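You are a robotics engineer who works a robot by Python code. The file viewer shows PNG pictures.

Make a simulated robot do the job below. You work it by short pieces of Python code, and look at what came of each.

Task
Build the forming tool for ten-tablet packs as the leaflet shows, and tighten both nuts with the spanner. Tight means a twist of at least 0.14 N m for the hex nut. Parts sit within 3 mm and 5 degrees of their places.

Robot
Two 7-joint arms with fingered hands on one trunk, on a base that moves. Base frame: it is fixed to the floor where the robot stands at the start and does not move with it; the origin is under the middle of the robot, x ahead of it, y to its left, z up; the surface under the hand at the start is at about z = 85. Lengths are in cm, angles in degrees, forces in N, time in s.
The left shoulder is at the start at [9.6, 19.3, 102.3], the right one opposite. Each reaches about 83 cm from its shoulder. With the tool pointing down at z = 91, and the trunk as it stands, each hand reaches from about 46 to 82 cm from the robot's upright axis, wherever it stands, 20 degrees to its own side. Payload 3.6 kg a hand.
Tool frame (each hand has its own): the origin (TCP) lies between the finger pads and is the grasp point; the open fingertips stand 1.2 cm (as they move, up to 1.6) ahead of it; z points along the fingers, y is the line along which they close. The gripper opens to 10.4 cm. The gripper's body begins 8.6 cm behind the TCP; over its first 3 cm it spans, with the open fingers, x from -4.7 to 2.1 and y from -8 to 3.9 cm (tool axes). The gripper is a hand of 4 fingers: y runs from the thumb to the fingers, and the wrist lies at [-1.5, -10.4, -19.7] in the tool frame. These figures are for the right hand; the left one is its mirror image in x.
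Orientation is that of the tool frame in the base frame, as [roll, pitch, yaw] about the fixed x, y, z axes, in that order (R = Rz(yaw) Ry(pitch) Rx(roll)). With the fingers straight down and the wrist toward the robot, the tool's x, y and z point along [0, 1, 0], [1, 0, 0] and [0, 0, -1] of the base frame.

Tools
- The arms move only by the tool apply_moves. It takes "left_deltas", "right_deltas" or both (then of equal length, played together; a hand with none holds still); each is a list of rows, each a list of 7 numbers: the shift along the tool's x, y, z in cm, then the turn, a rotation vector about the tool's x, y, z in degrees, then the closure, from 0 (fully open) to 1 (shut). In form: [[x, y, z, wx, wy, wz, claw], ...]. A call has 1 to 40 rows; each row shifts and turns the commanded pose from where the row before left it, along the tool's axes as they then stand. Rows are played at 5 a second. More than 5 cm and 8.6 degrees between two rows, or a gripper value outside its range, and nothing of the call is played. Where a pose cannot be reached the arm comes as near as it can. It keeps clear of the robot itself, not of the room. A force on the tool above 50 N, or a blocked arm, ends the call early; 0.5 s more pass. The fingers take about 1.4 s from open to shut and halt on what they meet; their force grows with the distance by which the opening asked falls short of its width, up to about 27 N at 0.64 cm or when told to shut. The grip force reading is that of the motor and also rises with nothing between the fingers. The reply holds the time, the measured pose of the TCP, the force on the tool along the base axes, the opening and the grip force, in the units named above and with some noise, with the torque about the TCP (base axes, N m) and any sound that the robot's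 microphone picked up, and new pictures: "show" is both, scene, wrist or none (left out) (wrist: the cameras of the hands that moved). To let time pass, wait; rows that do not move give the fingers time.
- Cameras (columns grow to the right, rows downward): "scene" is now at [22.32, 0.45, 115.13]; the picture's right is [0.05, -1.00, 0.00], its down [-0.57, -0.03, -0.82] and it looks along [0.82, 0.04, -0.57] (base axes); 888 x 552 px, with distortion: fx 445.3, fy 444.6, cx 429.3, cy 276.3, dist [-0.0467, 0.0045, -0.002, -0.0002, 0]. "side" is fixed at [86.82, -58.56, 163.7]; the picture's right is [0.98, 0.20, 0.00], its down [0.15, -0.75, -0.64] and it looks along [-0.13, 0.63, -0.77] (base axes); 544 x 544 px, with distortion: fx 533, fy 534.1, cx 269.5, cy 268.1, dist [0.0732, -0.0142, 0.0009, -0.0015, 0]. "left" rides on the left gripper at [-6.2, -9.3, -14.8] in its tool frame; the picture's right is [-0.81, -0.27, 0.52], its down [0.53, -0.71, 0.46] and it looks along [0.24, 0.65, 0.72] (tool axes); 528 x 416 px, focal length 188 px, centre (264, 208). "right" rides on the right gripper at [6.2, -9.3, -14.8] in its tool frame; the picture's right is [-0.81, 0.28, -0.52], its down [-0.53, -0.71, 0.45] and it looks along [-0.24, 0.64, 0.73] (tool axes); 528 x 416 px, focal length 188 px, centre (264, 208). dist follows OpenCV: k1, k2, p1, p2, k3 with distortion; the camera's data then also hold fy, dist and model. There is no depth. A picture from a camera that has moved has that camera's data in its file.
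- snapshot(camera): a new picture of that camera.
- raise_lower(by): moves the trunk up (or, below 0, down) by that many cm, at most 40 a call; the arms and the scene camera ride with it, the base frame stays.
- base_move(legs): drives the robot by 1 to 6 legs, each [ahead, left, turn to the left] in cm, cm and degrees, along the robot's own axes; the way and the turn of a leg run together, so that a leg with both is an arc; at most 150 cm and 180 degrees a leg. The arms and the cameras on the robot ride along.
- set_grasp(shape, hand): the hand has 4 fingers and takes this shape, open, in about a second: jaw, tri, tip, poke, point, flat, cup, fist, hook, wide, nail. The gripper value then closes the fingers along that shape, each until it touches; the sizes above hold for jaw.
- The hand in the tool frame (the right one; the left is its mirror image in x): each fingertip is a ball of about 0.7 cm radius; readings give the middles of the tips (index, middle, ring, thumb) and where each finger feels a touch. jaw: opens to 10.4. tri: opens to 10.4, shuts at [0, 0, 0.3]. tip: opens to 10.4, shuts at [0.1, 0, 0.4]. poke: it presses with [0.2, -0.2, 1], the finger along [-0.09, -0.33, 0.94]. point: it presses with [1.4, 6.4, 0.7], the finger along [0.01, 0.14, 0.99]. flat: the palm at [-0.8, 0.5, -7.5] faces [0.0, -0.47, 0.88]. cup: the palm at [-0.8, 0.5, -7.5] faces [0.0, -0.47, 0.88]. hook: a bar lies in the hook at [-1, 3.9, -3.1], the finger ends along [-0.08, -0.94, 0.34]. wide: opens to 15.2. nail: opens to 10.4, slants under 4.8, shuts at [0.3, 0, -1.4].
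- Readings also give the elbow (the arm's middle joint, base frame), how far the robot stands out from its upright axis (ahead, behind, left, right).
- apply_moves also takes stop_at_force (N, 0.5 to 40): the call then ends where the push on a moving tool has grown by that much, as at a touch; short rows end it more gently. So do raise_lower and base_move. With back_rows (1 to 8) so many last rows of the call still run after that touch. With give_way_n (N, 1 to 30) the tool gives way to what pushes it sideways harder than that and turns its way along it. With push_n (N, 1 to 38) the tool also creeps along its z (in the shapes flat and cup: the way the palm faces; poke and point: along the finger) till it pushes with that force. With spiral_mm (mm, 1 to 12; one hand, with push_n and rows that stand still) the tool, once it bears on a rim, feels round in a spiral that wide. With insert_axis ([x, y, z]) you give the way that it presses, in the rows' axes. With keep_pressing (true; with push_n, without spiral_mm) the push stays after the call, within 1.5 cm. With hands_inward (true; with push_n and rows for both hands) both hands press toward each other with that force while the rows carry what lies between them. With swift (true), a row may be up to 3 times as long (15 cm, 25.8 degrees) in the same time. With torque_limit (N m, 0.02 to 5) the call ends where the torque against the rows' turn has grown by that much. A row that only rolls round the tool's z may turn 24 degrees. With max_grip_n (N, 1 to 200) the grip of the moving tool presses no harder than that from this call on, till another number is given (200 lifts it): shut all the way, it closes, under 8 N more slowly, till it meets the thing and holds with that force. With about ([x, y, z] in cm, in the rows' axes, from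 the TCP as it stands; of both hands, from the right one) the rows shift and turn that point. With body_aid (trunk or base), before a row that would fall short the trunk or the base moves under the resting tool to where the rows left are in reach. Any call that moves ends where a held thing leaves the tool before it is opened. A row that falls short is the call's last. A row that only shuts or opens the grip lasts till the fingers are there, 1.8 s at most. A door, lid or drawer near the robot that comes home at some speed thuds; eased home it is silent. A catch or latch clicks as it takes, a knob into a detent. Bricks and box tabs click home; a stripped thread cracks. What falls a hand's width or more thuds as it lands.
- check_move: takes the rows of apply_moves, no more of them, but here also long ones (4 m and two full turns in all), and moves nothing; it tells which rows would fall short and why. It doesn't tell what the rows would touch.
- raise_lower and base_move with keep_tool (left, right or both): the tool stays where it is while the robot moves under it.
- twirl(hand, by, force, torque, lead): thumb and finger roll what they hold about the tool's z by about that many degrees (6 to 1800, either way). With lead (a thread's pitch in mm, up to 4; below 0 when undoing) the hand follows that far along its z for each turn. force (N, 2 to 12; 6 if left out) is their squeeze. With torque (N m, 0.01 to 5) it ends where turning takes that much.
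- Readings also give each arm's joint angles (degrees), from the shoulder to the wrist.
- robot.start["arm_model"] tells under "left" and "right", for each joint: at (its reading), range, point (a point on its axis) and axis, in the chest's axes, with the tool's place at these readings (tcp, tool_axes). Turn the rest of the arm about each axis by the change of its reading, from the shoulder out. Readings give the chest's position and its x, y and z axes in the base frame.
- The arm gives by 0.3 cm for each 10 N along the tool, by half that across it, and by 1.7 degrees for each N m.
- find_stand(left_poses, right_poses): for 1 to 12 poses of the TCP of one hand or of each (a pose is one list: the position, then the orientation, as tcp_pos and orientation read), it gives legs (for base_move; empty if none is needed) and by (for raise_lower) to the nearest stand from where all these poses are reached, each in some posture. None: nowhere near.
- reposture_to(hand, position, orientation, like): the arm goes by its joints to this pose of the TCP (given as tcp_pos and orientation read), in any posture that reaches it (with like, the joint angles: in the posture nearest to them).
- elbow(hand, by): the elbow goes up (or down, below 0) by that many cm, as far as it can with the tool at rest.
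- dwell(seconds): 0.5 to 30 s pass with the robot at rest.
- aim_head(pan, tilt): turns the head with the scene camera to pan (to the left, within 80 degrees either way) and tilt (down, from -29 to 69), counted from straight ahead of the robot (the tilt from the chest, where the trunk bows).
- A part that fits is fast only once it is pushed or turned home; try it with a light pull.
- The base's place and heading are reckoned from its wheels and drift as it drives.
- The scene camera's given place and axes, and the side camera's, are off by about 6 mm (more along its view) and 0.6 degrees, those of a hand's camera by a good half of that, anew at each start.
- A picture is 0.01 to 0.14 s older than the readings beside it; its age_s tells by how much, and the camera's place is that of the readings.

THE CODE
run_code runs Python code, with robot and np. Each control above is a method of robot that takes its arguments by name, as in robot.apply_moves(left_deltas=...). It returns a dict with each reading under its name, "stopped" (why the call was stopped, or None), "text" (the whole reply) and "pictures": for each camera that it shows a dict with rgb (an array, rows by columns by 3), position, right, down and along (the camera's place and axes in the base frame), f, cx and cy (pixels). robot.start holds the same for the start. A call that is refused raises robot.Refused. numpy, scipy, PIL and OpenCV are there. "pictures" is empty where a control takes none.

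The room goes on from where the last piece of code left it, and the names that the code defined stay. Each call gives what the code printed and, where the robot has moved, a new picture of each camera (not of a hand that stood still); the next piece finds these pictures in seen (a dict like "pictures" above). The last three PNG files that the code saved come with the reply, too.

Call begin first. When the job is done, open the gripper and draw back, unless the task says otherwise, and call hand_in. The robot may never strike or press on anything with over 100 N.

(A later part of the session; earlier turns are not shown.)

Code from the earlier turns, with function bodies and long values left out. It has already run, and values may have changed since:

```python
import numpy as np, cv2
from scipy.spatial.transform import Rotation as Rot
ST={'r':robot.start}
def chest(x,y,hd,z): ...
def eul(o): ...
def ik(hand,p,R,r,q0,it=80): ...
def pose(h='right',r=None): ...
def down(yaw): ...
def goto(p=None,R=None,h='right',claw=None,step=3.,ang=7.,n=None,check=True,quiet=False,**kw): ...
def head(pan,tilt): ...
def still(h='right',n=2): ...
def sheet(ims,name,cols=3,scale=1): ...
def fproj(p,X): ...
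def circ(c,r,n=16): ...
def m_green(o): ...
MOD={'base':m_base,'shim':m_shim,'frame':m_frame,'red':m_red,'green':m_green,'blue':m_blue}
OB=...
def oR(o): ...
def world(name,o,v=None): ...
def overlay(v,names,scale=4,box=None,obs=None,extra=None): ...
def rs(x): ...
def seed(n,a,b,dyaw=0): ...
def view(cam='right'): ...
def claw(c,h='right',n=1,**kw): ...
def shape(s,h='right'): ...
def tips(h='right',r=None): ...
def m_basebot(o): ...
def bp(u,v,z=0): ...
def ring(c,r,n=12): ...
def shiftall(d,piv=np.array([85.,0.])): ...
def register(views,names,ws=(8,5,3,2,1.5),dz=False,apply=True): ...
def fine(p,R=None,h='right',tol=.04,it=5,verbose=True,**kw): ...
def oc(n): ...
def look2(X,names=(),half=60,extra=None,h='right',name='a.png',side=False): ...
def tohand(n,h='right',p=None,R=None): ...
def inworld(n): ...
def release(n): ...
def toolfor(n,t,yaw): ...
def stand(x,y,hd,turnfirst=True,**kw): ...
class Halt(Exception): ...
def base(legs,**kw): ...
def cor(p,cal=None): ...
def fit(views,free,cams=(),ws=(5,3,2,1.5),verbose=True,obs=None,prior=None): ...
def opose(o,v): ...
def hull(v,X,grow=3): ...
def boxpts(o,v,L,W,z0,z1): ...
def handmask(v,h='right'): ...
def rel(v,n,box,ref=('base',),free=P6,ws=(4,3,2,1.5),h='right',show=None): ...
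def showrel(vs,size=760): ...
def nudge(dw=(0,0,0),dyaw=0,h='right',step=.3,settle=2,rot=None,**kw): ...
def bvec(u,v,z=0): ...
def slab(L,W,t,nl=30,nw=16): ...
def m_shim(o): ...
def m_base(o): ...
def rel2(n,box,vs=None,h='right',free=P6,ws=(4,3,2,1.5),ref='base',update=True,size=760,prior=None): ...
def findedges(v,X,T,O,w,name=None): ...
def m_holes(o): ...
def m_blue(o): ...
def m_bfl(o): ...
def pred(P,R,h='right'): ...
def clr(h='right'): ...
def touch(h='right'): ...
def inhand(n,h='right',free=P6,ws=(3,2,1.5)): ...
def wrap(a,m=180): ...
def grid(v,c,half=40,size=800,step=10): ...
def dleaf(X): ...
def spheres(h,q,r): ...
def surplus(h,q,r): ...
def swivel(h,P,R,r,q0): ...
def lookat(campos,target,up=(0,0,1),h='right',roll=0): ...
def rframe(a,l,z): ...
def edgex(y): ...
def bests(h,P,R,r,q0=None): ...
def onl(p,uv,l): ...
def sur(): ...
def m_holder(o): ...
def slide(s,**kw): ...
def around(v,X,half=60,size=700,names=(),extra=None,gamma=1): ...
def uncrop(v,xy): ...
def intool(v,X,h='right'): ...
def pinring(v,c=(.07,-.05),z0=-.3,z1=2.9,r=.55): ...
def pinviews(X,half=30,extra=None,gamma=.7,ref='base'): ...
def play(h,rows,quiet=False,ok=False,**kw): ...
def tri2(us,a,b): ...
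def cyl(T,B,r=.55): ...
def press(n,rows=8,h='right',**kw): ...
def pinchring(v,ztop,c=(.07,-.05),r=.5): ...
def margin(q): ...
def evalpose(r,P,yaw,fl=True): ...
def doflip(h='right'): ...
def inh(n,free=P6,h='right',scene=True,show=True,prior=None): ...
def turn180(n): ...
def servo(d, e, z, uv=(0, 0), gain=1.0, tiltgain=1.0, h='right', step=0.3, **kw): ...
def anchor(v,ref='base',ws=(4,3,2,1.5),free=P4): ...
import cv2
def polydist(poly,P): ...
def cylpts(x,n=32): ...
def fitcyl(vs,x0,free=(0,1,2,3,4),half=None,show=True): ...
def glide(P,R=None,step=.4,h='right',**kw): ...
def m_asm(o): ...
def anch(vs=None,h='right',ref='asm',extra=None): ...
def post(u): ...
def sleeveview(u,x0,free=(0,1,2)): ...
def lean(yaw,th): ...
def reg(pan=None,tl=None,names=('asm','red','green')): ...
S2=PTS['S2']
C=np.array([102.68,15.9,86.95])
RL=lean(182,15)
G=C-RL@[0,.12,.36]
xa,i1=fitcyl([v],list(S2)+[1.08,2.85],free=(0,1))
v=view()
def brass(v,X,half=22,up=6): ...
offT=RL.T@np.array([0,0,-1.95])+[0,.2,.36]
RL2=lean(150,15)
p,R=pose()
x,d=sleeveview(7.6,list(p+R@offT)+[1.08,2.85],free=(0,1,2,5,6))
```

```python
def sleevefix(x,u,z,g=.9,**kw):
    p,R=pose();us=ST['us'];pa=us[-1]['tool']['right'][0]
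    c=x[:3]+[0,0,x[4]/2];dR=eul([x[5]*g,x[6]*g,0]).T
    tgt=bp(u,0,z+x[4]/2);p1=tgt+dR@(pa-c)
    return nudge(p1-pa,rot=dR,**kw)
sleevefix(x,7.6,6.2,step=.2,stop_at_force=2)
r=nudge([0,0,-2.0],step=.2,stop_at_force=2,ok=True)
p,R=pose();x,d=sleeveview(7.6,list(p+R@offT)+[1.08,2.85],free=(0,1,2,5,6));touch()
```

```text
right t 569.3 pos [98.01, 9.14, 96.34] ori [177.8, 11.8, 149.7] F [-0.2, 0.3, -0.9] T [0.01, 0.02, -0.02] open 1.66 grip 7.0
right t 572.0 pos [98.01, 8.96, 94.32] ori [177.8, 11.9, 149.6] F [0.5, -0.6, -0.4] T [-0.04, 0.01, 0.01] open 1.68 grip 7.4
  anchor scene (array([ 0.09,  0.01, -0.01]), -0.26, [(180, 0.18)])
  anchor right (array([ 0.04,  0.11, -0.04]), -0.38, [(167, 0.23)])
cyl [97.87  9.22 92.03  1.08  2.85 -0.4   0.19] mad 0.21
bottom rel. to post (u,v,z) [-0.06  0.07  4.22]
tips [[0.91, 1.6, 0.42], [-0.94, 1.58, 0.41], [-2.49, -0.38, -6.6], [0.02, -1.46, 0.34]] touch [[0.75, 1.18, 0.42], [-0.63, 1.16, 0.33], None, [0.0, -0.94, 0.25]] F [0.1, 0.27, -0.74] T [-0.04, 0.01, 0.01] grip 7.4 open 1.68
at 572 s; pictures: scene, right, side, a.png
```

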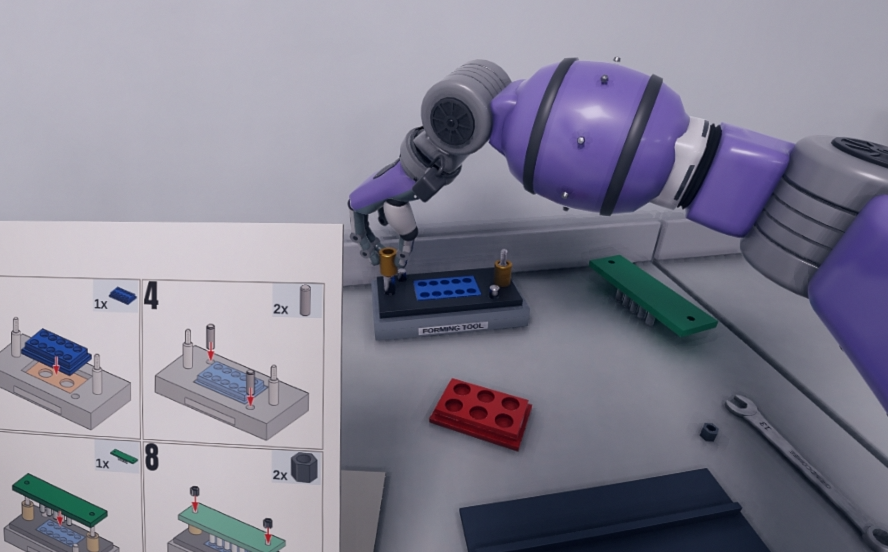

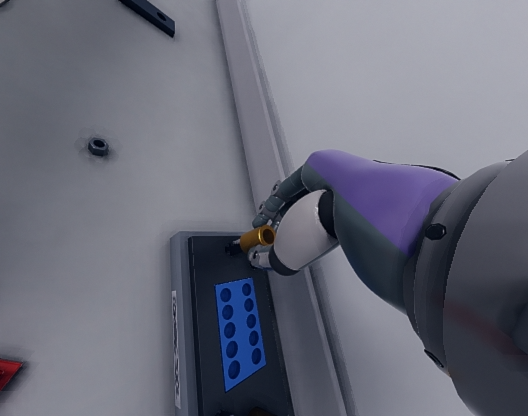

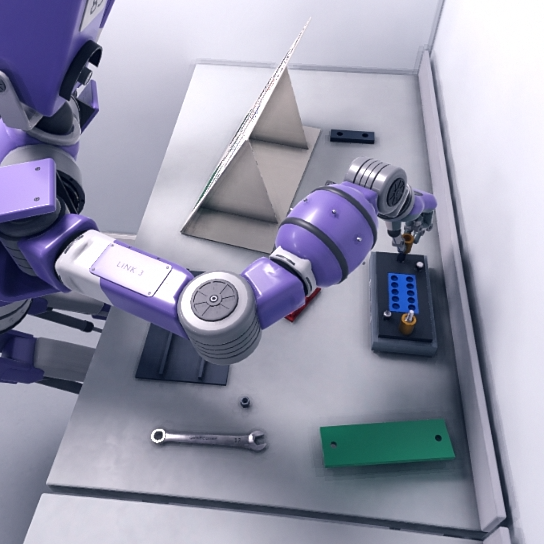

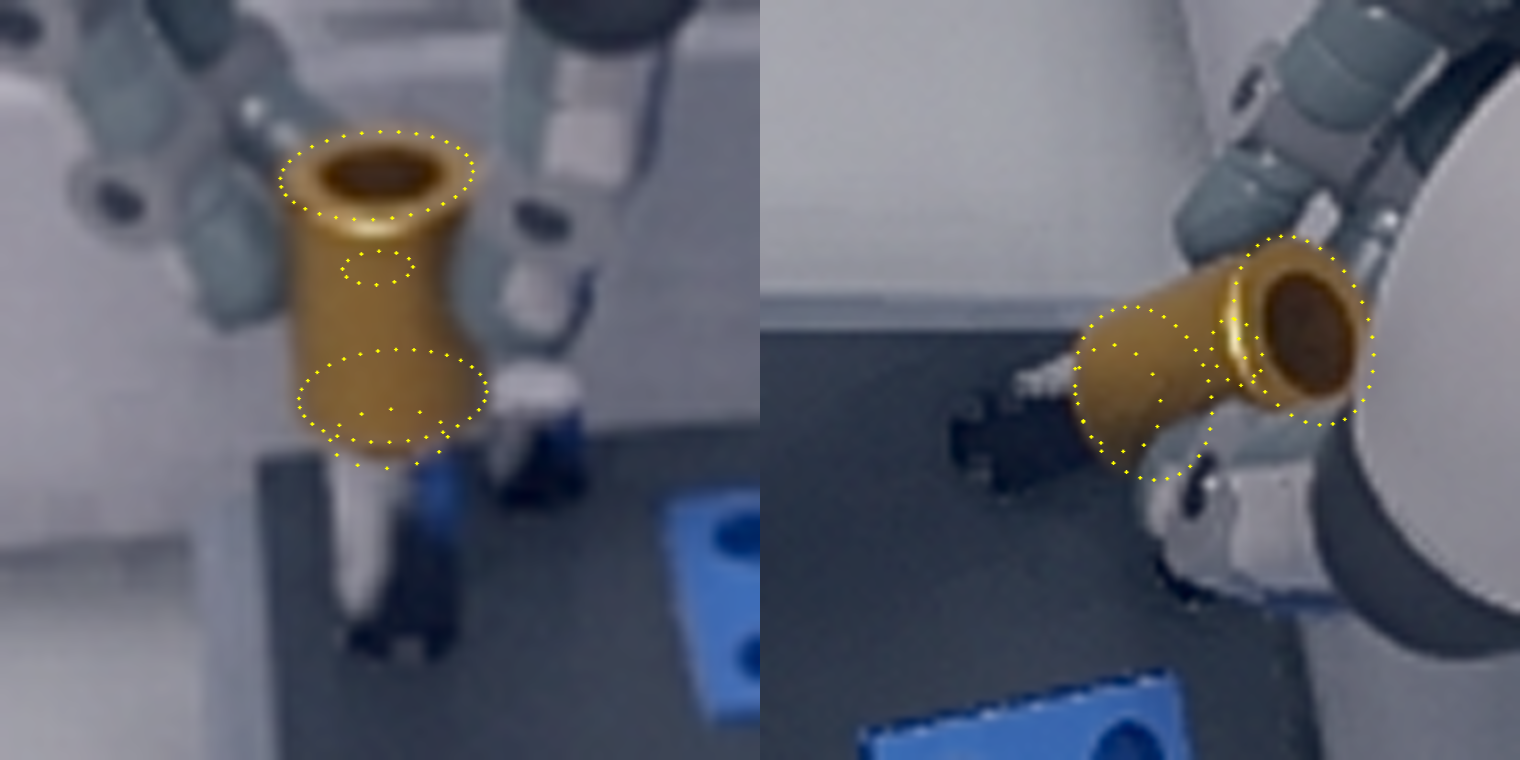

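```python
sleevefix(x,7.6,3.9,g=0,step=.15,stop_at_force=2,ok=True)
r=nudge([0,0,-3.1],step=.15,stop_at_force=2.5,ok=True);touch()
us=anch()
sheet([around(v,bp(7.6,0,2),34 if v['cam']=='scene' else 46,760,extra=cylpts(list(bp(7.6,0,1))+[1.08,2.85,0,0]),gamma=.7) for v in us],'a.png',2)
```

```text
right t 573.2 pos [98.03, 9.05, 93.96] ori [177.8, 11.9, 149.6] F [-1.2, -0.5, 0.7] T [-0.03, 0.1, 0.0] open 1.57 grip 6.9
STOPPED: stopped in row 21 (right hand): the force on the tool changed by as much as was asked; the commanded pose now lies on the row's line, as far along as the tool got
right t 578.0 pos [97.9, 9.11, 91.28] ori [177.8, 11.9, 149.6] F [-1.0, 1.0, 0.1] T [0.0, 0.01, -0.01] open 1.62 grip 6.5
tips [[0.91, 1.6, 0.42], [-0.92, 1.54, 0.4], [-2.49, -0.38, -6.6], [0.13, -1.46, 0.37]] touch [[0.64, 1.17, 0.45], [-0.57, 1.0, 0.31], None, [-0.03, -0.87, 0.34]] F None T [0.0, 0.01, -0.01] grip 6.5 open 1.62
  anchor scene (array([ 0.1 ,  0.01, -0.02]), -0.29, [(166, 0.17)])
  anchor right (array([0.07, 0.02, 0.02]), -0.1, [(159, 0.22)])
at 578 s; pictures: scene, right, side, a.png
```

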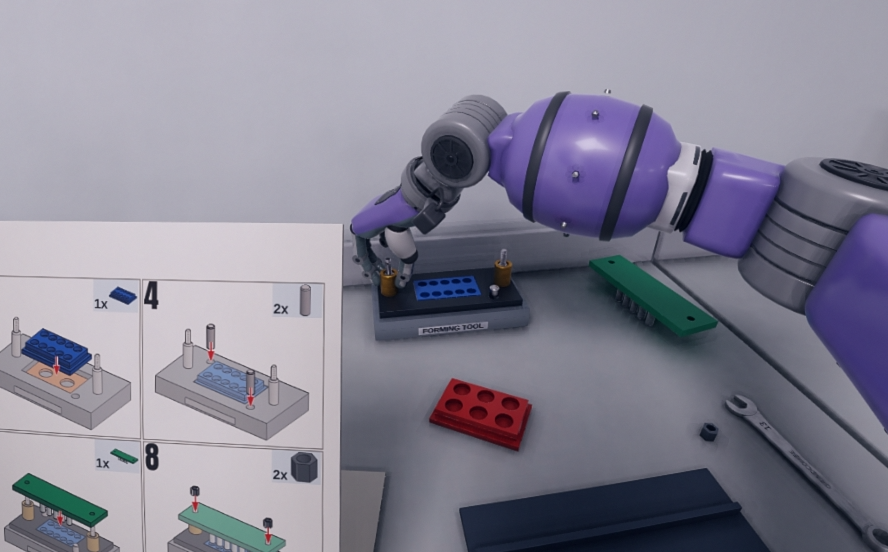

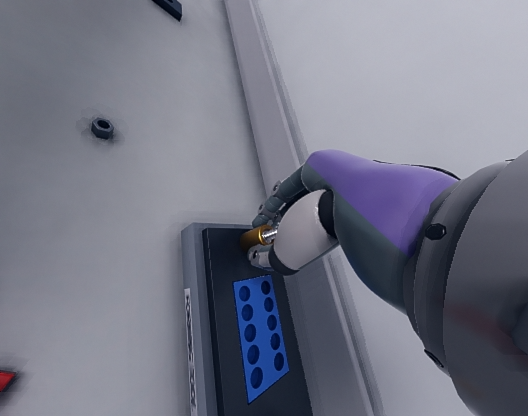

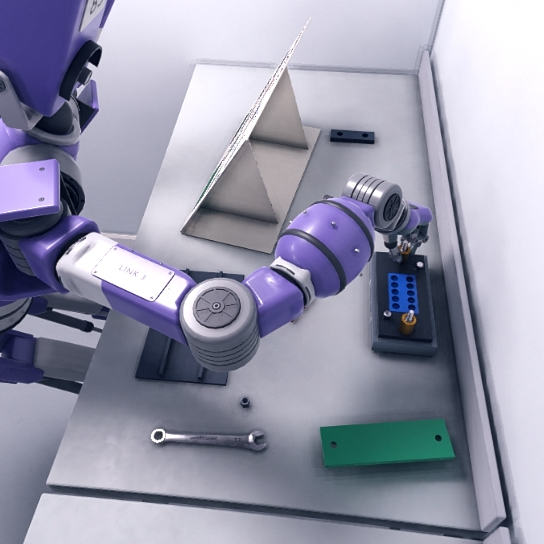

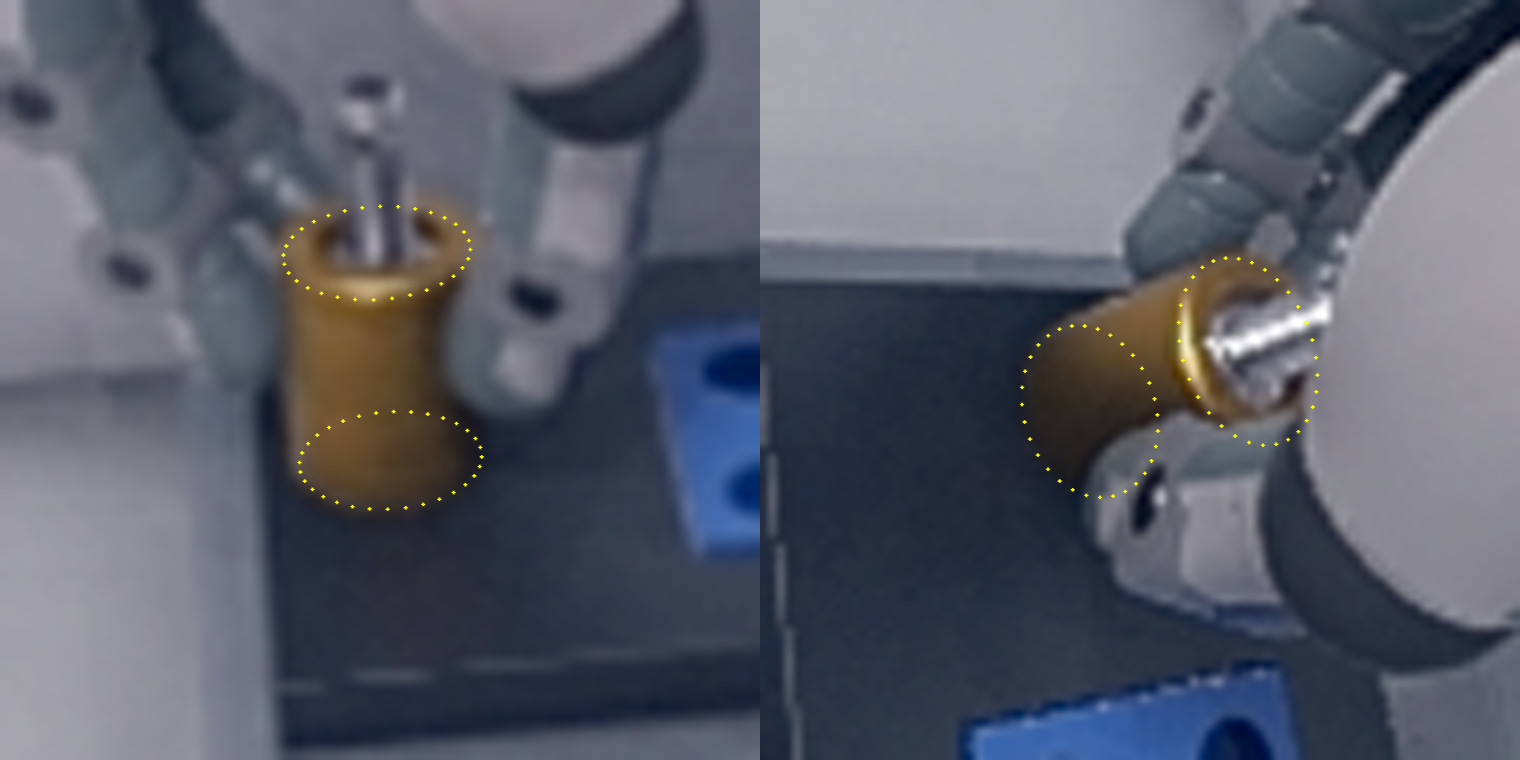

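```python
claw(.66,n=3);touch()
nudge([0,0,6.5],step=.8,stop_at_force=3)
goto([94,-4,100],120,step=2.5)
vs=[view('scene'),view()];us=anch(vs)
for u in (7.6,-7.6): x,_=fitcyl(us,list(bp(u,0,1))+[1.08,2.85],free=(0,1,2,4));print(oR(OB['base']).T@(x[:3]-bp(u,0,0)))
g=OB['green'];print(g)
r=ST['r']
for P,R in [((g['x'],g['y'],88.4),down(g['yaw'])),((g['x'],g['y'],97),down(g['yaw'])),((96,-12,97),down(55)),(bp(0,0,5),down(95)),(bp(0,0,10),down(95))]:
    e=evalpose(r,P,R);print('   ',np.round(P,1),None if e is None else (round(e[1]),surplus('right',e[3],r).round(1),e[3].round()))
    pred(P,R)
sheet([around(us[0],bp(0,0,2),100,760,gamma=.7),around(vs[0],oc('green'),100,760,gamma=.7)],'a.png',2)
```

```text
right t 579.7 pos [97.92, 9.11, 91.25] ori [177.8, 11.9, 149.6] F [0.3, 0.4, 0.9] T [0.0, -0.04, 0.0] open 3.43 grip 0.0
tips [[0.83, 2.46, 0.47], [-0.94, 2.36, 0.46], [-2.45, -0.63, -5.56], [-0.03, -2.49, 0.27]] touch None F [-0.25, 0.04, 0.29] T [0.0, -0.04, 0.0] grip 0.0 open 3.43
right t 582.9 pos [97.98, 9.03, 97.6] ori [177.8, 11.9, 149.6] F [-0.1, 0.4, 0.5] T [-0.03, -0.03, 0.01] open 3.43 grip 0.1
right t 584.7 pos [93.89, -3.94, 100.25] ori [-180.0, 0.0, 119.6] F [0.0, 0.1, -0.6] T [0.01, 0.0, -0.01] open 3.43 grip 0.1
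  anchor scene (array([ 0.08,  0.01, -0.01]), -0.28, [(181, 0.17)])
  anchor right (array([-0.05,  0.04,  0.06]), -0.15, [(171, 0.11)])
cyl [98.11  9.38 88.76  1.08  2.92  0.    0.  ] mad 0.32
[ 0.07 -0.19  0.94]
cyl [99.73 -6.03 88.65  1.08  3.    0.    0.  ] mad 0.37
[-0.22 -0.35  0.84]
{'x': 97.42035640756632, 'y': -25.626414495967097, 'z': 88.48300364671931, 'yaw': 15.76655826087482, 'L': 18.30788718923561, 'W': 5.394888377779596, 'a': 7.608151969511293, 'r': 0.4313838063576516}
    [ 97.4 -25.6  88.4] (20, array([24.9, 85. ,  7.4,  7.7]), array([ 150.,   65., -126.,   81.,   69.,  -94.,  113.]))
pred [ 97.4 -25.6  88.4] 0 [ 123.   68.  -88.   81.   54. -104.  108.] elbow [ 69. -32. 107.] [30.2 34.1 34.6 38.3]
    [ 97.4 -25.6  97. ] (12, array([25. , 85. ,  7.4, 16.3]), array([ 158.,   63., -123.,   78.,   69., -103.,  106.]))
pred [ 97.4 -25.6  97. ] 0 [ 133.   66.  -85.   78.   53. -114.  100.] elbow [ 69. -31. 110.] [30.2 33.9 34.7 37.4]
    [ 96 -12  97] (19, array([18.9, 77.6, 11.3, 16.3]), array([ 149.,   64., -106.,   97.,   64.,  -96.,   90.]))
pred [ 96 -12  97] 0 [ 132.   64.  -85.   98.   58. -103.   86.] elbow [ 70. -30. 110.] [30.1 23.9 23.9 26.8]
    [98.6  1.7 92.8] (36, array([15.4, 68.7,  6.4, 12.1]), array([123.,  53., -80.,  91.,  59., -79.,  58.]))
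pred [98.6  1.7 92.8] 0 [127.  54. -85.  91.  60. -77.  59.] elbow [ 73. -25. 109.] [28.9 21.  21.1 24.3]
    [98.6  1.7 97.8] (31, array([15.5, 68.7,  6.4, 16.1]), array([129.,  52., -79.,  89.,  62., -84.,  55.]))
pred [98.6  1.7 97.8] 0 [132.  52. -83.  88.  64. -82.  56.] elbow [ 73. -24. 111.] [28.8 21.5 21.7 24. ]
at 585 s; pictures: scene, right, side, a.png
```

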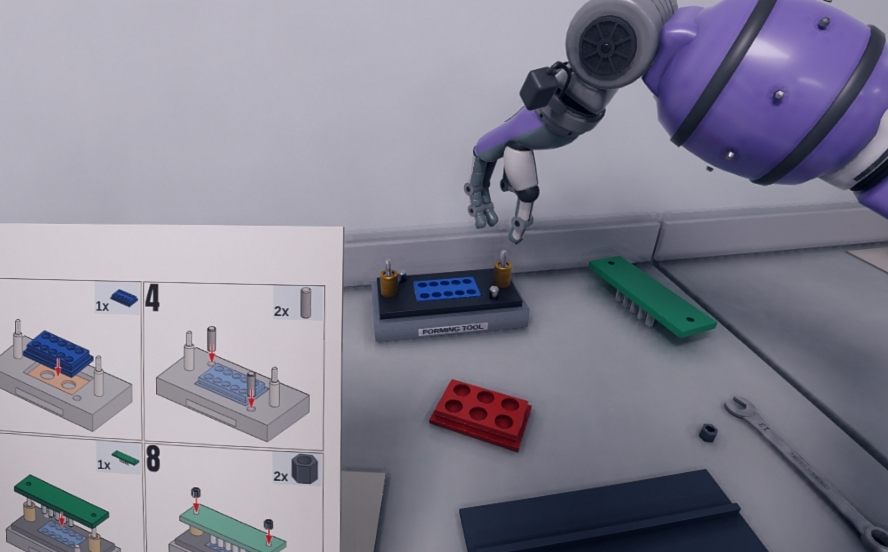

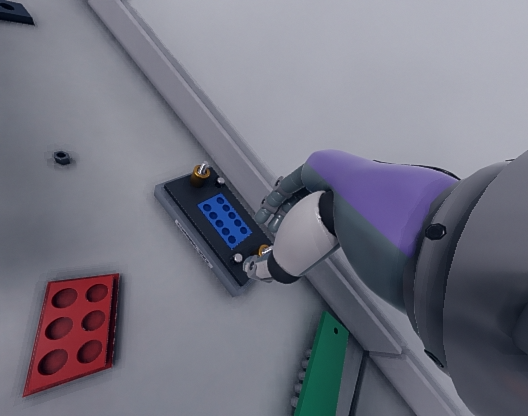

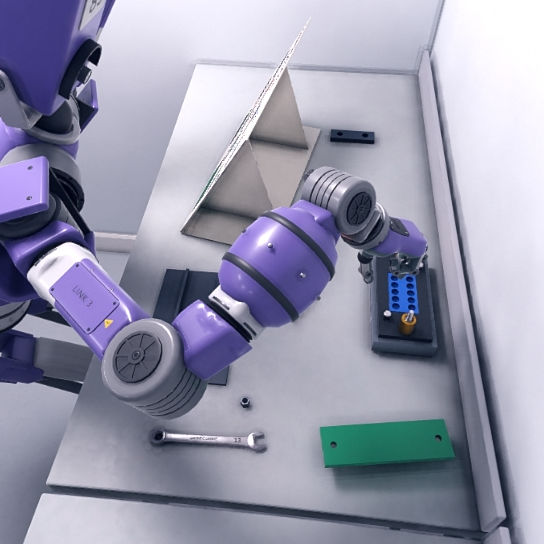

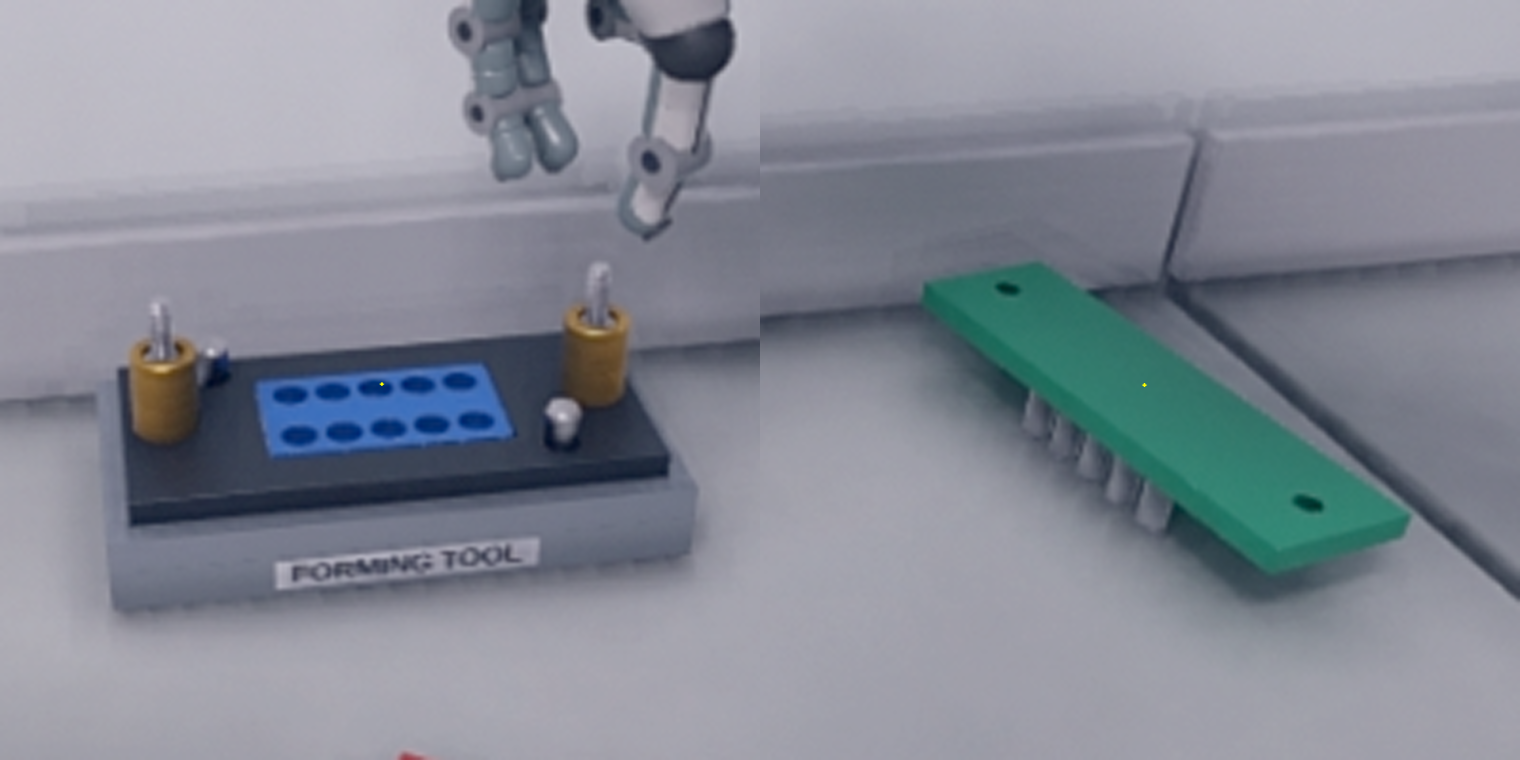

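```python
for S in [(27.6,1.4,25.6,116),(27,4,6,108),(27,4,6,114),(28,0,10,110),(28,-2,12,110)]:
    r=chest(*S);print(S)
    for P,R in [((g['x'],g['y'],88.4),down(g['yaw'])),((g['x'],g['y'],94),down(g['yaw'])),((94,-12,97),down(60)),(bp(0,0,4.5),down(95)),(bp(0,0,10),down(95))]:
        q,e,o=ik('right',np.array(P),R,r,np.array([130,45,-88,75,60,-80,80.]));print('   ',np.round(P,1),round(e,2),q.round(),surplus('right',q,r).round(1))
```

```text
(27.6, 1.4, 25.6, 116)
    [ 97.4 -25.6  88.4] 0 [115.  64. -98.  74.  57. -93. 112.] [26.9 85.1  7.5  7.7]
    [ 97.4 -25.6  94. ] 0 [121.  65. -96.  76.  57. -99. 109.] [27.  85.2  7.4 13.3]
    [ 94 -12  97] 0 [125.  67. -95. 102.  56. -90.  90.] [17.9 77.7 13.2 16.3]
    [98.6  1.7 92.3] 0 [118.  52. -94.  86.  57. -66.  64.] [15.  68.7  6.4 11.6]
    [98.6  1.7 97.8] 0 [123.  52. -92.  86.  61. -71.  60.] [15.7 68.7  6.4 17.1]
(27, 4, 6, 108)
    [ 97.4 -25.6  88.4] 0 [127.  35. -93.  56.  56. -97. 100.] [25.9 85.1  7.5  7.7]
    [ 97.4 -25.6  94. ] 0 [ 132.   34.  -92.   54.   57. -101.   95.] [25.5 85.   7.5 13.3]
    [ 94 -12  97] 0 [136.  39. -89.  85.  61. -93.  79.] [17.9 77.7 13.2 15.9]
    [98.6  1.7 92.3] 0 [129.  24. -89.  69.  66. -69.  50.] [13.7 68.7  6.4 11.6]
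    [98.6  1.7 97.8] 0 [134.  22. -86.  65.  69. -74.  46.] [13.9 68.7  6.4 15.9]
(27, 4, 6, 114)
    [ 97.4 -25.6  88.4] 0 [118.  31. -95.  49.  56. -90. 101.] [25.  84.7  7.4  7.7]
    [ 97.4 -25.6  94. ] 0 [123.  32. -94.  51.  57. -95.  98.] [25.1 84.8  7.5 13.3]
    [ 94 -12  97] 0 [127.  39. -93.  84.  58. -86.  82.] [17.9 77.7 13.2 16.3]
    [98.6  1.7 92.3] 0 [121.  22. -92.  65.  63. -62.  51.] [13.3 68.7  6.4 11.6]
    [98.6  1.7 97.8] 0 [125.  22. -90.  64.  67. -67.  48.] [13.9 68.7  6.4 17.1]
(28, 0, 10, 110)
    [ 97.4 -25.6  88.4] 0 [ 124.   39.  -94.   65.   57. -100.  107.] [27.  88.6  7.5  7.7]
    [ 97.4 -25.6  94. ] 0 [ 130.   39.  -93.   64.   58. -104.  104.] [26.8 88.5  7.5 13.3]
    [ 94 -12  97] 0 [133.  41. -90.  90.  60. -95.  86.] [17.9 77.7 13.2 16.3]
    [98.6  1.7 92.3] 0 [127.  26. -90.  72.  63. -70.  57.] [14.5 68.7  6.4 11.6]
    [98.6  1.7 97.8] 0 [132.  25. -88.  70.  66. -75.  53.] [14.9 68.7  6.4 17.1]
(28, -2, 12, 110)
    [ 97.4 -25.6  88.4] 0 [ 124.   41.  -94.   67.   57. -101.  110.] [27.5 90.1  7.5  7.7]
    [ 97.4 -25.6  94. ] 0 [ 130.   40.  -93.   66.   58. -106.  106.] [27.3 90.1  7.5 13.3]
    [ 94 -12  97] 0 [133.  41. -90.  91.  60. -96.  88.] [17.9 77.7 13.2 16.3]
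    [98.6  1.7 92.3] 0 [127.  26. -91.  73.  62. -71.  59.] [14.8 68.7  6.4 11.6]
    [98.6  1.7 97.8] 0 [132.  25. -88.  70.  66. -75.  55.] [15.2 68.7  6.4 17.1]
at 585 s; pictures: none, as the robot has not moved
```

```python
r=robot.raise_lower(by=6);ST['r']=r;print(r['stopped'],r['chest position'],r['right_tcp_pos'])
head(-36,38)
goto([94,-16,98],65,step=2.5,claw=.3)
r=robot.elbow(hand='right',by=3);ST['r']=r
goto([g['x'],g['y'],94],g['yaw'],step=2);sur()
glide([g['x'],g['y'],91.5],g['yaw']);sur();touch()
vs=[view('scene'),view()]
for v in vs: v['mask']=handmask(v)
for v in vs:
    ob={'green':dict(OB['green'])};print(fit([v],{'green':('x','y','yaw')},obs=ob))
sheet([overlay(v,['green'],760) for v in vs],'a.png',2)
```

```text
None [33.24, 3.9, 114.24] [94.12, -4.06, 106.15]
right t 589.2 pos [93.92, -15.97, 97.91] ori [-179.8, 0.0, 65.0] F [0.3, 0.0, 0.4] T [0.0, 0.02, -0.02] open 7.35 grip 0.0
right t 592.1 pos [97.41, -25.56, 93.98] ori [-179.7, 0.2, 15.8] F [-0.6, -0.3, -0.4] T [-0.01, -0.01, -0.01] open 7.35 grip 0.0
q [101.7, 64.2, -61.0, 78.3, 43.0, -110.3, 100.7] elbow [68.54, -30.81, 109.43] surplus [26.43 85.24  7.36 13.35] chest [33.31, 3.76, 114.36]
right t 594.0 pos [97.43, -25.71, 91.66] ori [179.9, -0.1, 16.0] F [0.0, -0.4, -0.5] T [0.03, 0.01, -0.02] open 7.35 grip 0.0
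q [98.4, 64.5, -61.1, 78.7, 42.7, -107.3, 102.9] elbow [68.1, -30.53, 108.65] surplus [26.46 85.26  7.5  10.95] chest [33.29, 3.77, 114.36]
tips [[0.86, 4.29, 0.45], [-0.8, 4.37, 0.45], [-2.45, -0.63, -5.56], [0.0, -4.39, 0.28]] touch None F [0.12, -0.25, -0.39] T [0.03, 0.01, -0.02] grip 0.0 open 7.35
views n/mad [(34, 0.15)]
green {'x': 97.36, 'y': -25.55, 'yaw': 15.57}
[(34, 0.15)]
views n/mad [(28, 0.1)]
green {'x': 97.52, 'y': -25.65, 'yaw': 15.44}
[(28, 0.1)]
at 594 s; pictures: scene, right, left, side, a.png
```

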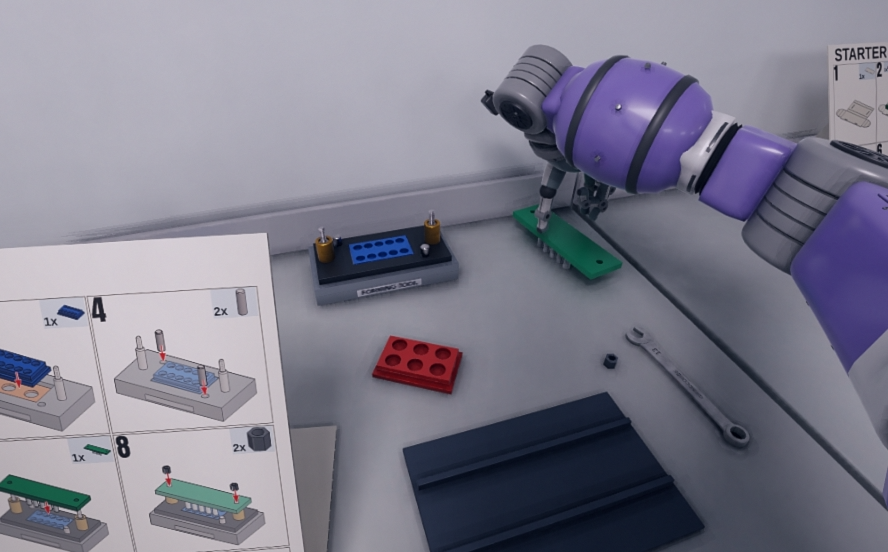

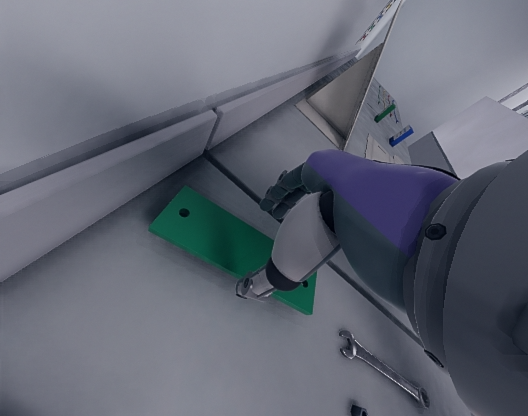

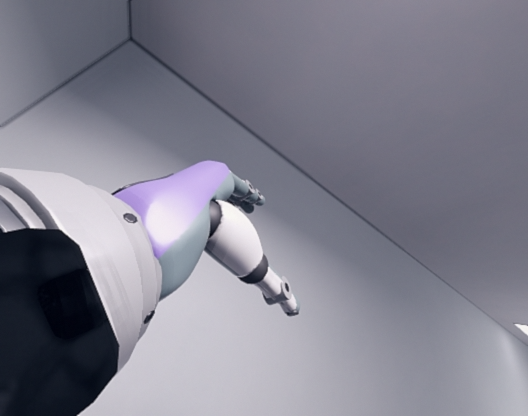

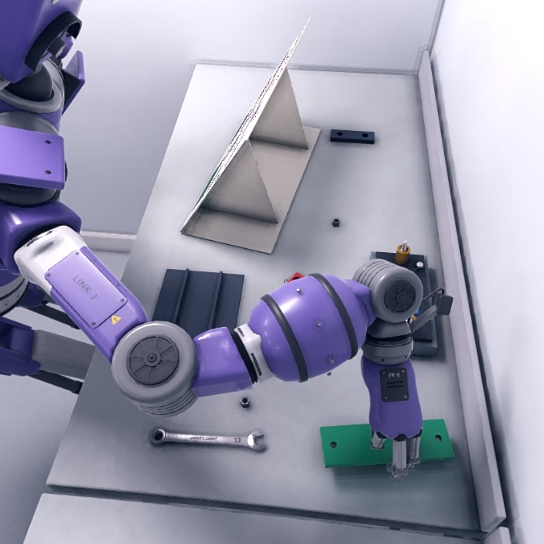

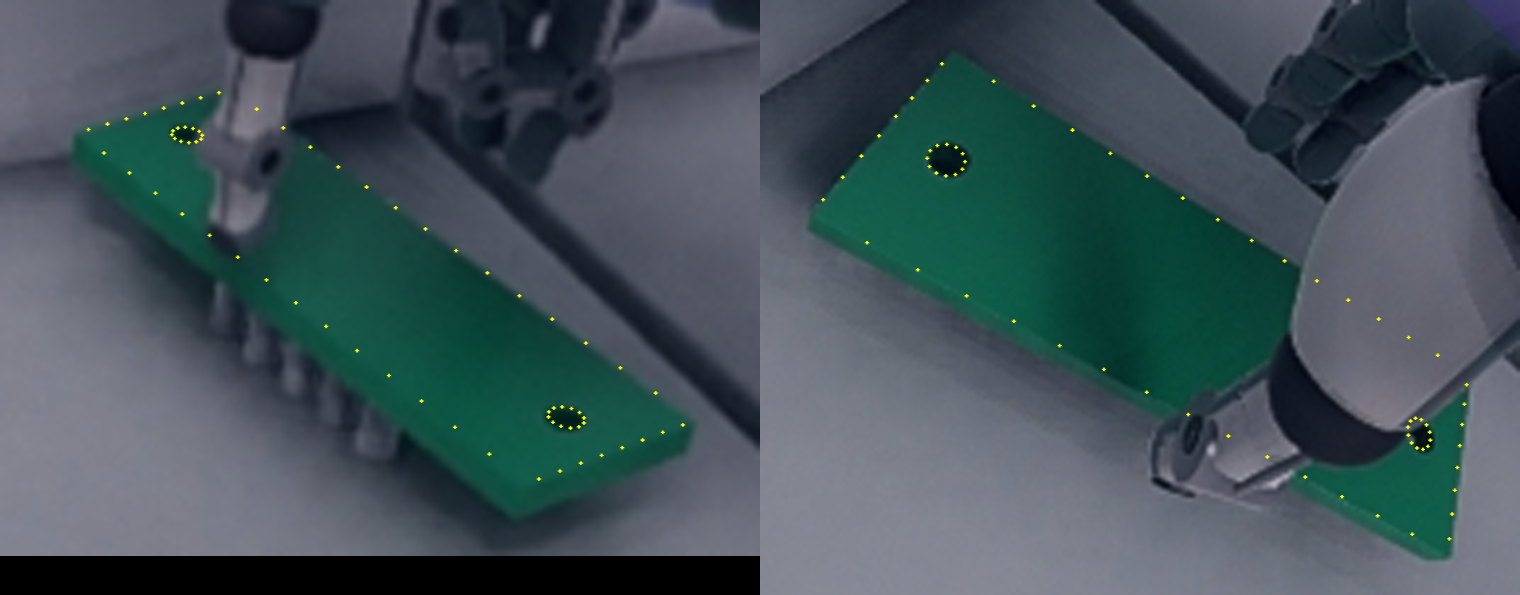

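```python
def m_green(o): return slab(o['L'],o['W'],o['t'],30,14)+[circ((s*o['a'],0,0),o['r'],16) for s in (1,-1)]
MOD['green']=m_green;OB['green']['t']=.8
fit(vs,{'green':('x','y','z','yaw','t','L','W','r')},ws=(3,2,1.5));g=OB['green']
R=down(g['yaw']);G=np.array([g['x'],g['y'],g['z']-g['t']*.58+.36])
r=robot.elbow(hand='right',by=4);ST['r']=r
glide(G+[0,0,1.6],R,stop_at_force=3)
glide(G,R,stop_at_force=3);touch()
claw(.42,n=2,max_grip_n=18);touch()
claw(1,n=3,max_grip_n=18);touch()
tohand('green');inh('green',show=False)
nudge([0,0,.7],step=.2);touch();inh('green',show=False)
still(n=10);touch();vs=inh('green')
```

```text
views n/mad [(99, 0.22), (58, 0.09)]
green {'x': 97.52, 'y': -25.65, 'z': 88.34, 'yaw': 15.39, 't': 0.97, 'L': 18.35, 'W': 5.55, 'r': 0.44}
right t 596.9 pos [97.44, -25.68, 89.65] ori [179.9, -0.2, 15.5] F [0.3, 0.3, -0.1] T [-0.03, -0.01, 0.0] open 7.35 grip 0.0
right t 598.2 pos [97.6, -25.67, 88.11] ori [179.9, -0.2, 15.5] F [-0.1, 0.1, 0.7] T [0.01, -0.02, -0.03] open 7.35 grip 0.1
tips [[0.86, 4.29, 0.45], [-0.8, 4.37, 0.45], [-2.45, -0.63, -5.56], [0.0, -4.39, 0.28]] touch None F [-0.01, 0.0, 0.44] T [0.01, -0.02, -0.03] grip 0.1 open 7.35
right t 599.5 pos [97.6, -25.68, 88.13] ori [179.9, -0.2, 15.5] F [-0.3, -0.4, 0.9] T [-0.02, -0.02, -0.02] open 6.01 grip 0.1
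tips [[0.9, 3.64, 0.42], [-0.87, 3.66, 0.36], [-2.45, -0.63, -5.56], [-0.02, -3.78, 0.33]] touch None F [-0.09, 0.28, -0.23] T [-0.02, -0.02, -0.02] grip 0.1 open 6.01
right t 601.0 pos [97.62, -25.69, 88.11] ori [179.9, -0.2, 15.5] F [0.6, 0.3, -0.3] T [-0.07, -0.03, 0.01] open 4.85 grip 17.7
tips [[0.86, 3.14, 0.47], [-0.92, 3.11, 0.39], [-2.53, -0.59, -6.32], [0.07, -3.39, 0.32]] touch [[0.82, 2.68, 0.41], [-0.95, 2.63, 0.44], None, [-0.04, -2.9, 0.34]] F [0.13, 0.09, -0.14] T [-0.07, -0.03, 0.01] grip 17.7 open 4.85
green {'x': -0.29, 'y': -0.19, 'z': -0.4, 'roll': -178.68, 'pitch': -0.65, 'yaw': 0.91} [(48, 0.17), (74, 0.2)]
right t 602.3 pos [97.62, -25.63, 88.69] ori [-180.0, -0.2, 15.5] F [-0.8, -0.4, -2.7] T [0.02, 0.01, 0.0] open 4.78 grip 17.5
tips [[0.86, 3.14, 0.47], [-0.92, 3.11, 0.39], [-2.52, -0.35, -6.62], [0.07, -3.39, 0.32]] touch [[0.87, 2.72, 0.4], [-0.91, 2.69, 0.36], None, [-0.06, -2.87, 0.3]] F [-0.17, -0.02, -2.95] T [0.02, 0.01, 0.0] grip 17.5 open 4.78
green {'x': -0.3, 'y': -0.11, 'z': -0.49, 'roll': -178.23, 'pitch': 0.25, 'yaw': 0.44} [(50, 0.18), (71, 0.18)]
tips [[0.86, 3.14, 0.47], [-0.87, 3.17, 0.4], [-2.52, -0.35, -6.62], [0.07, -3.39, 0.32]] touch [[0.76, 2.76, 0.4], [-0.91, 2.7, 0.38], None, [-0.03, -2.92, 0.35]] F [0.14, 0.01, -2.89] T [0.01, -0.01, 0.02] grip 17.9 open 4.77
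green {'x': -0.31, 'y': -0.08, 'z': -0.47, 'roll': -178.07, 'pitch': 0.45, 'yaw': 0.18} [(49, 0.17), (71, 0.21)]
at 604 s; pictures: scene, right, side, a.png
```

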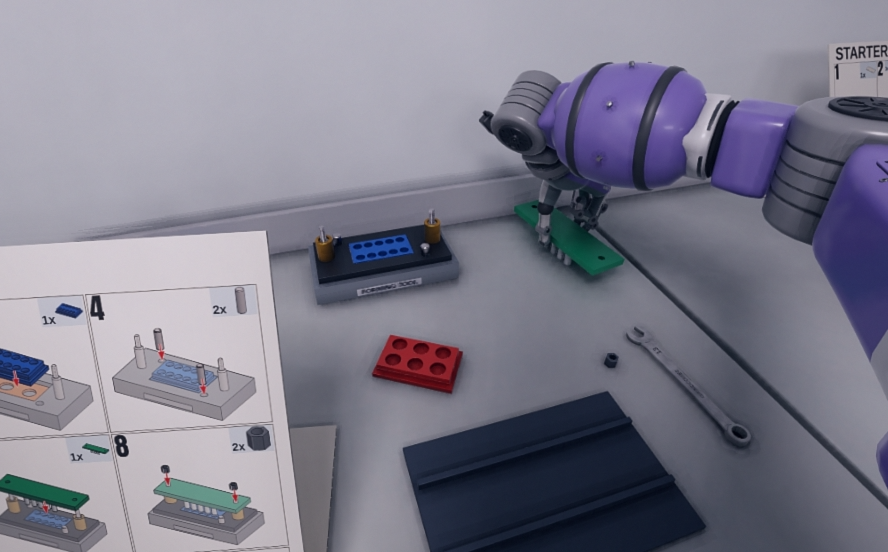

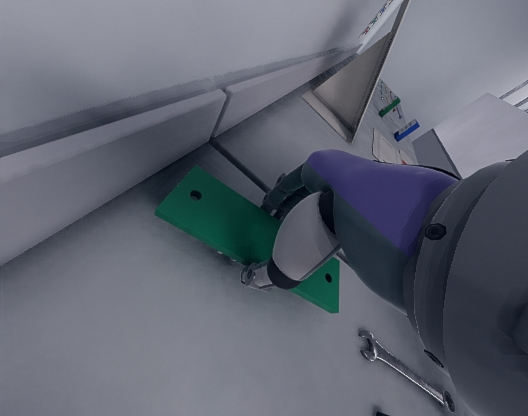

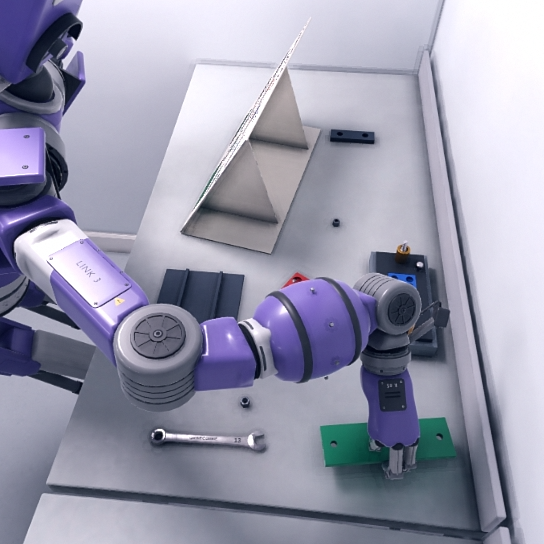

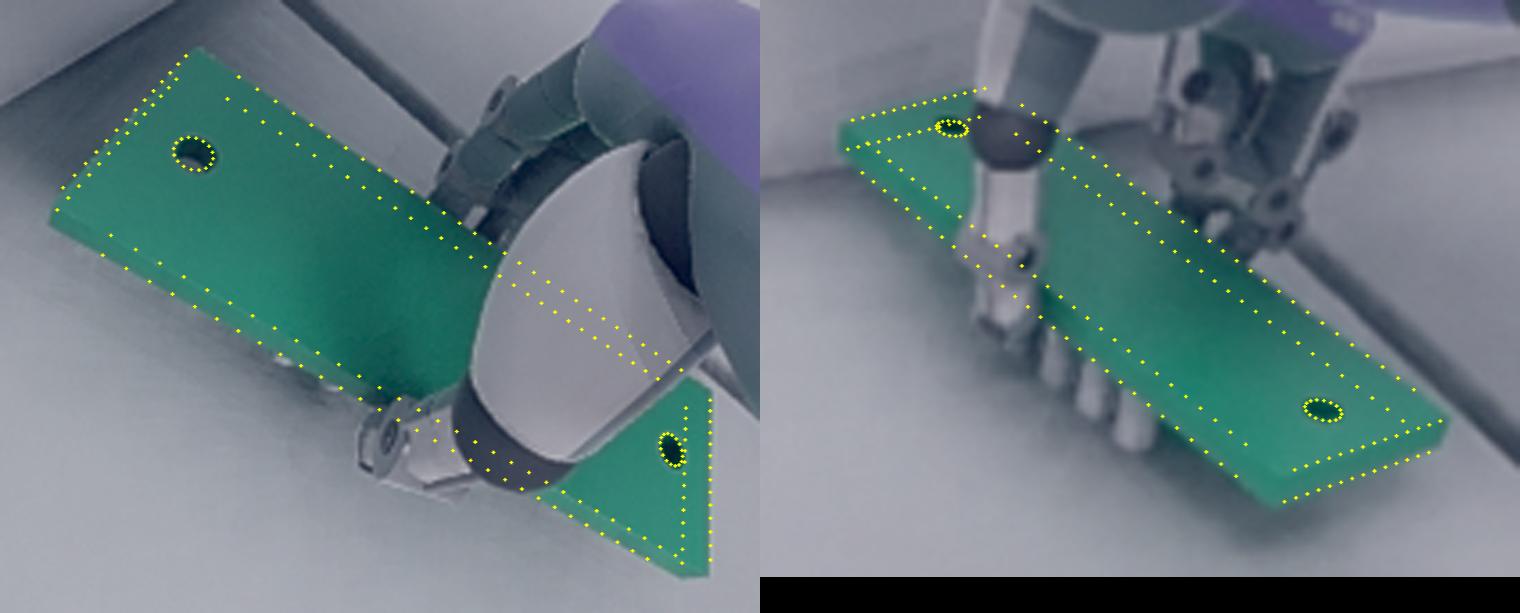

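```python
p,R=pose()
goto([p[0]-1,p[1],90.5],step=.8)
goto([90,-21,90.8],45,step=1.2,ang=4);touch()
goto([88,-12,91],95.4,step=1.2,ang=4);touch()
goto([88,.7,92],step=1.2);touch();sur()
inh('green',show=False)
B=OB['base'];P,R=toolfor('green',bp(0,0,7.7),B['yaw']);print(P,Rot.from_matrix(R).as_euler('xyz',degrees=True))
goto([89,.8,P[2]],step=1.2)
glide(P,R,step=1);touch();sur()
GB=(18.4,5.6,0,-3.4)
d,e=rel2('green',GB,ref='asm')
```

```text
right t 605.5 pos [96.53, -25.66, 90.59] ori [-179.8, 0.1, 15.4] F [-0.5, 0.3, -3.3] T [0.01, -0.03, -0.02] open 4.77 grip 18.6
right t 607.4 pos [89.94, -21.12, 90.87] ori [179.5, 0.0, 44.9] F [0.3, 0.4, -3.5] T [-0.01, 0.01, -0.03] open 4.78 grip 18.0
tips [[0.86, 3.14, 0.47], [-0.94, 3.0, 0.23], [-2.52, -0.35, -6.62], [0.07, -3.39, 0.32]] touch [[0.81, 2.7, 0.43], [-0.87, 2.67, 0.3], None, [-0.01, -2.89, 0.3]] F None T [-0.01, 0.01, -0.03] grip 18.0 open 4.78
right t 610.3 pos [88.16, -11.99, 90.96] ori [-179.9, -0.2, 95.0] F [0.1, -0.2, -1.8] T [0.0, 0.0, -0.03] open 4.78 grip 17.8
tips [[0.86, 3.14, 0.47], [-0.94, 3.0, 0.23], [-2.52, -0.35, -6.62], [0.07, -3.39, 0.32]] touch [[0.75, 2.66, 0.44], [-0.91, 2.69, 0.27], None, [0.04, -2.89, 0.28]] F None T [0.0, 0.0, -0.03] grip 17.8 open 4.78
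right t 612.9 pos [88.02, 0.89, 92.03] ori [-179.8, -0.2, 95.4] F [-0.3, 0.8, -2.5] T [-0.01, 0.0, 0.05] open 4.78 grip 17.8
tips [[0.86, 3.14, 0.47], [-0.94, 3.0, 0.23], [-2.52, -0.35, -6.62], [0.07, -3.39, 0.32]] touch [[0.83, 2.7, 0.41], [-0.98, 2.63, 0.26], None, [-0.02, -2.86, 0.33]] F None T [-0.01, 0.0, 0.05] grip 17.8 open 4.78
q [118.7, 62.6, -90.1, 116.7, 52.4, -79.3, 78.1] elbow [69.73, -29.47, 112.63] surplus [ 7.17 68.67 16.84 11.36] chest [33.44, 3.76, 114.21]
green {'x': -0.3, 'y': 0.05, 'z': -0.36, 'roll': -182.07, 'pitch': -0.05, 'yaw': -1.38} [(50, 0.37), (108, 0.22)]
[98.56  2.02 95.16] [-177.93   -0.     94.02]
right t 613.9 pos [88.82, 0.84, 95.16] ori [-179.7, -0.3, 95.5] F [0.1, 0.0, -2.9] T [0.05, -0.01, 0.03] open 4.78 grip 17.9
right t 616.4 pos [98.72, 1.75, 95.15] ori [-178.1, -0.1, 94.1] F [0.2, -0.5, -3.2] T [0.01, 0.01, 0.0] open 4.78 grip 17.6
tips [[0.89, 3.13, 0.46], [-0.74, 3.26, 0.39], [-2.52, -0.35, -6.62], [0.07, -3.39, 0.32]] touch [[0.94, 2.68, 0.39], [-0.79, 2.64, 0.42], None, [0.02, -2.92, 0.36]] F [0.66, 0.14, -2.59] T [0.01, 0.01, 0.0] grip 17.6 open 4.78
q [120.7, 51.3, -86.6, 86.5, 60.0, -74.4, 59.9] elbow [72.44, -24.02, 113.32] surplus [15.51 68.49  6.   14.39] chest [33.25, 3.69, 114.36]
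rel [-0.13 -0.16  6.55] [ 3.4  -0.44 -0.8 ] [(106, 0.11), (48, 0.27)] [(array([ 0.06, -0.01,  0.01]), -0.2, [(94, 0.12)]), (array([0.12, 0.11, 0.03]), -0.16, [(12, 0.06)])]
  in hand {'x': -0.04, 'y': 0.21, 'z': -0.26, 'roll': -178.5, 'pitch': 0.33, 'yaw': -0.36}
at 616 s; pictures: scene, right, side, a.png
```

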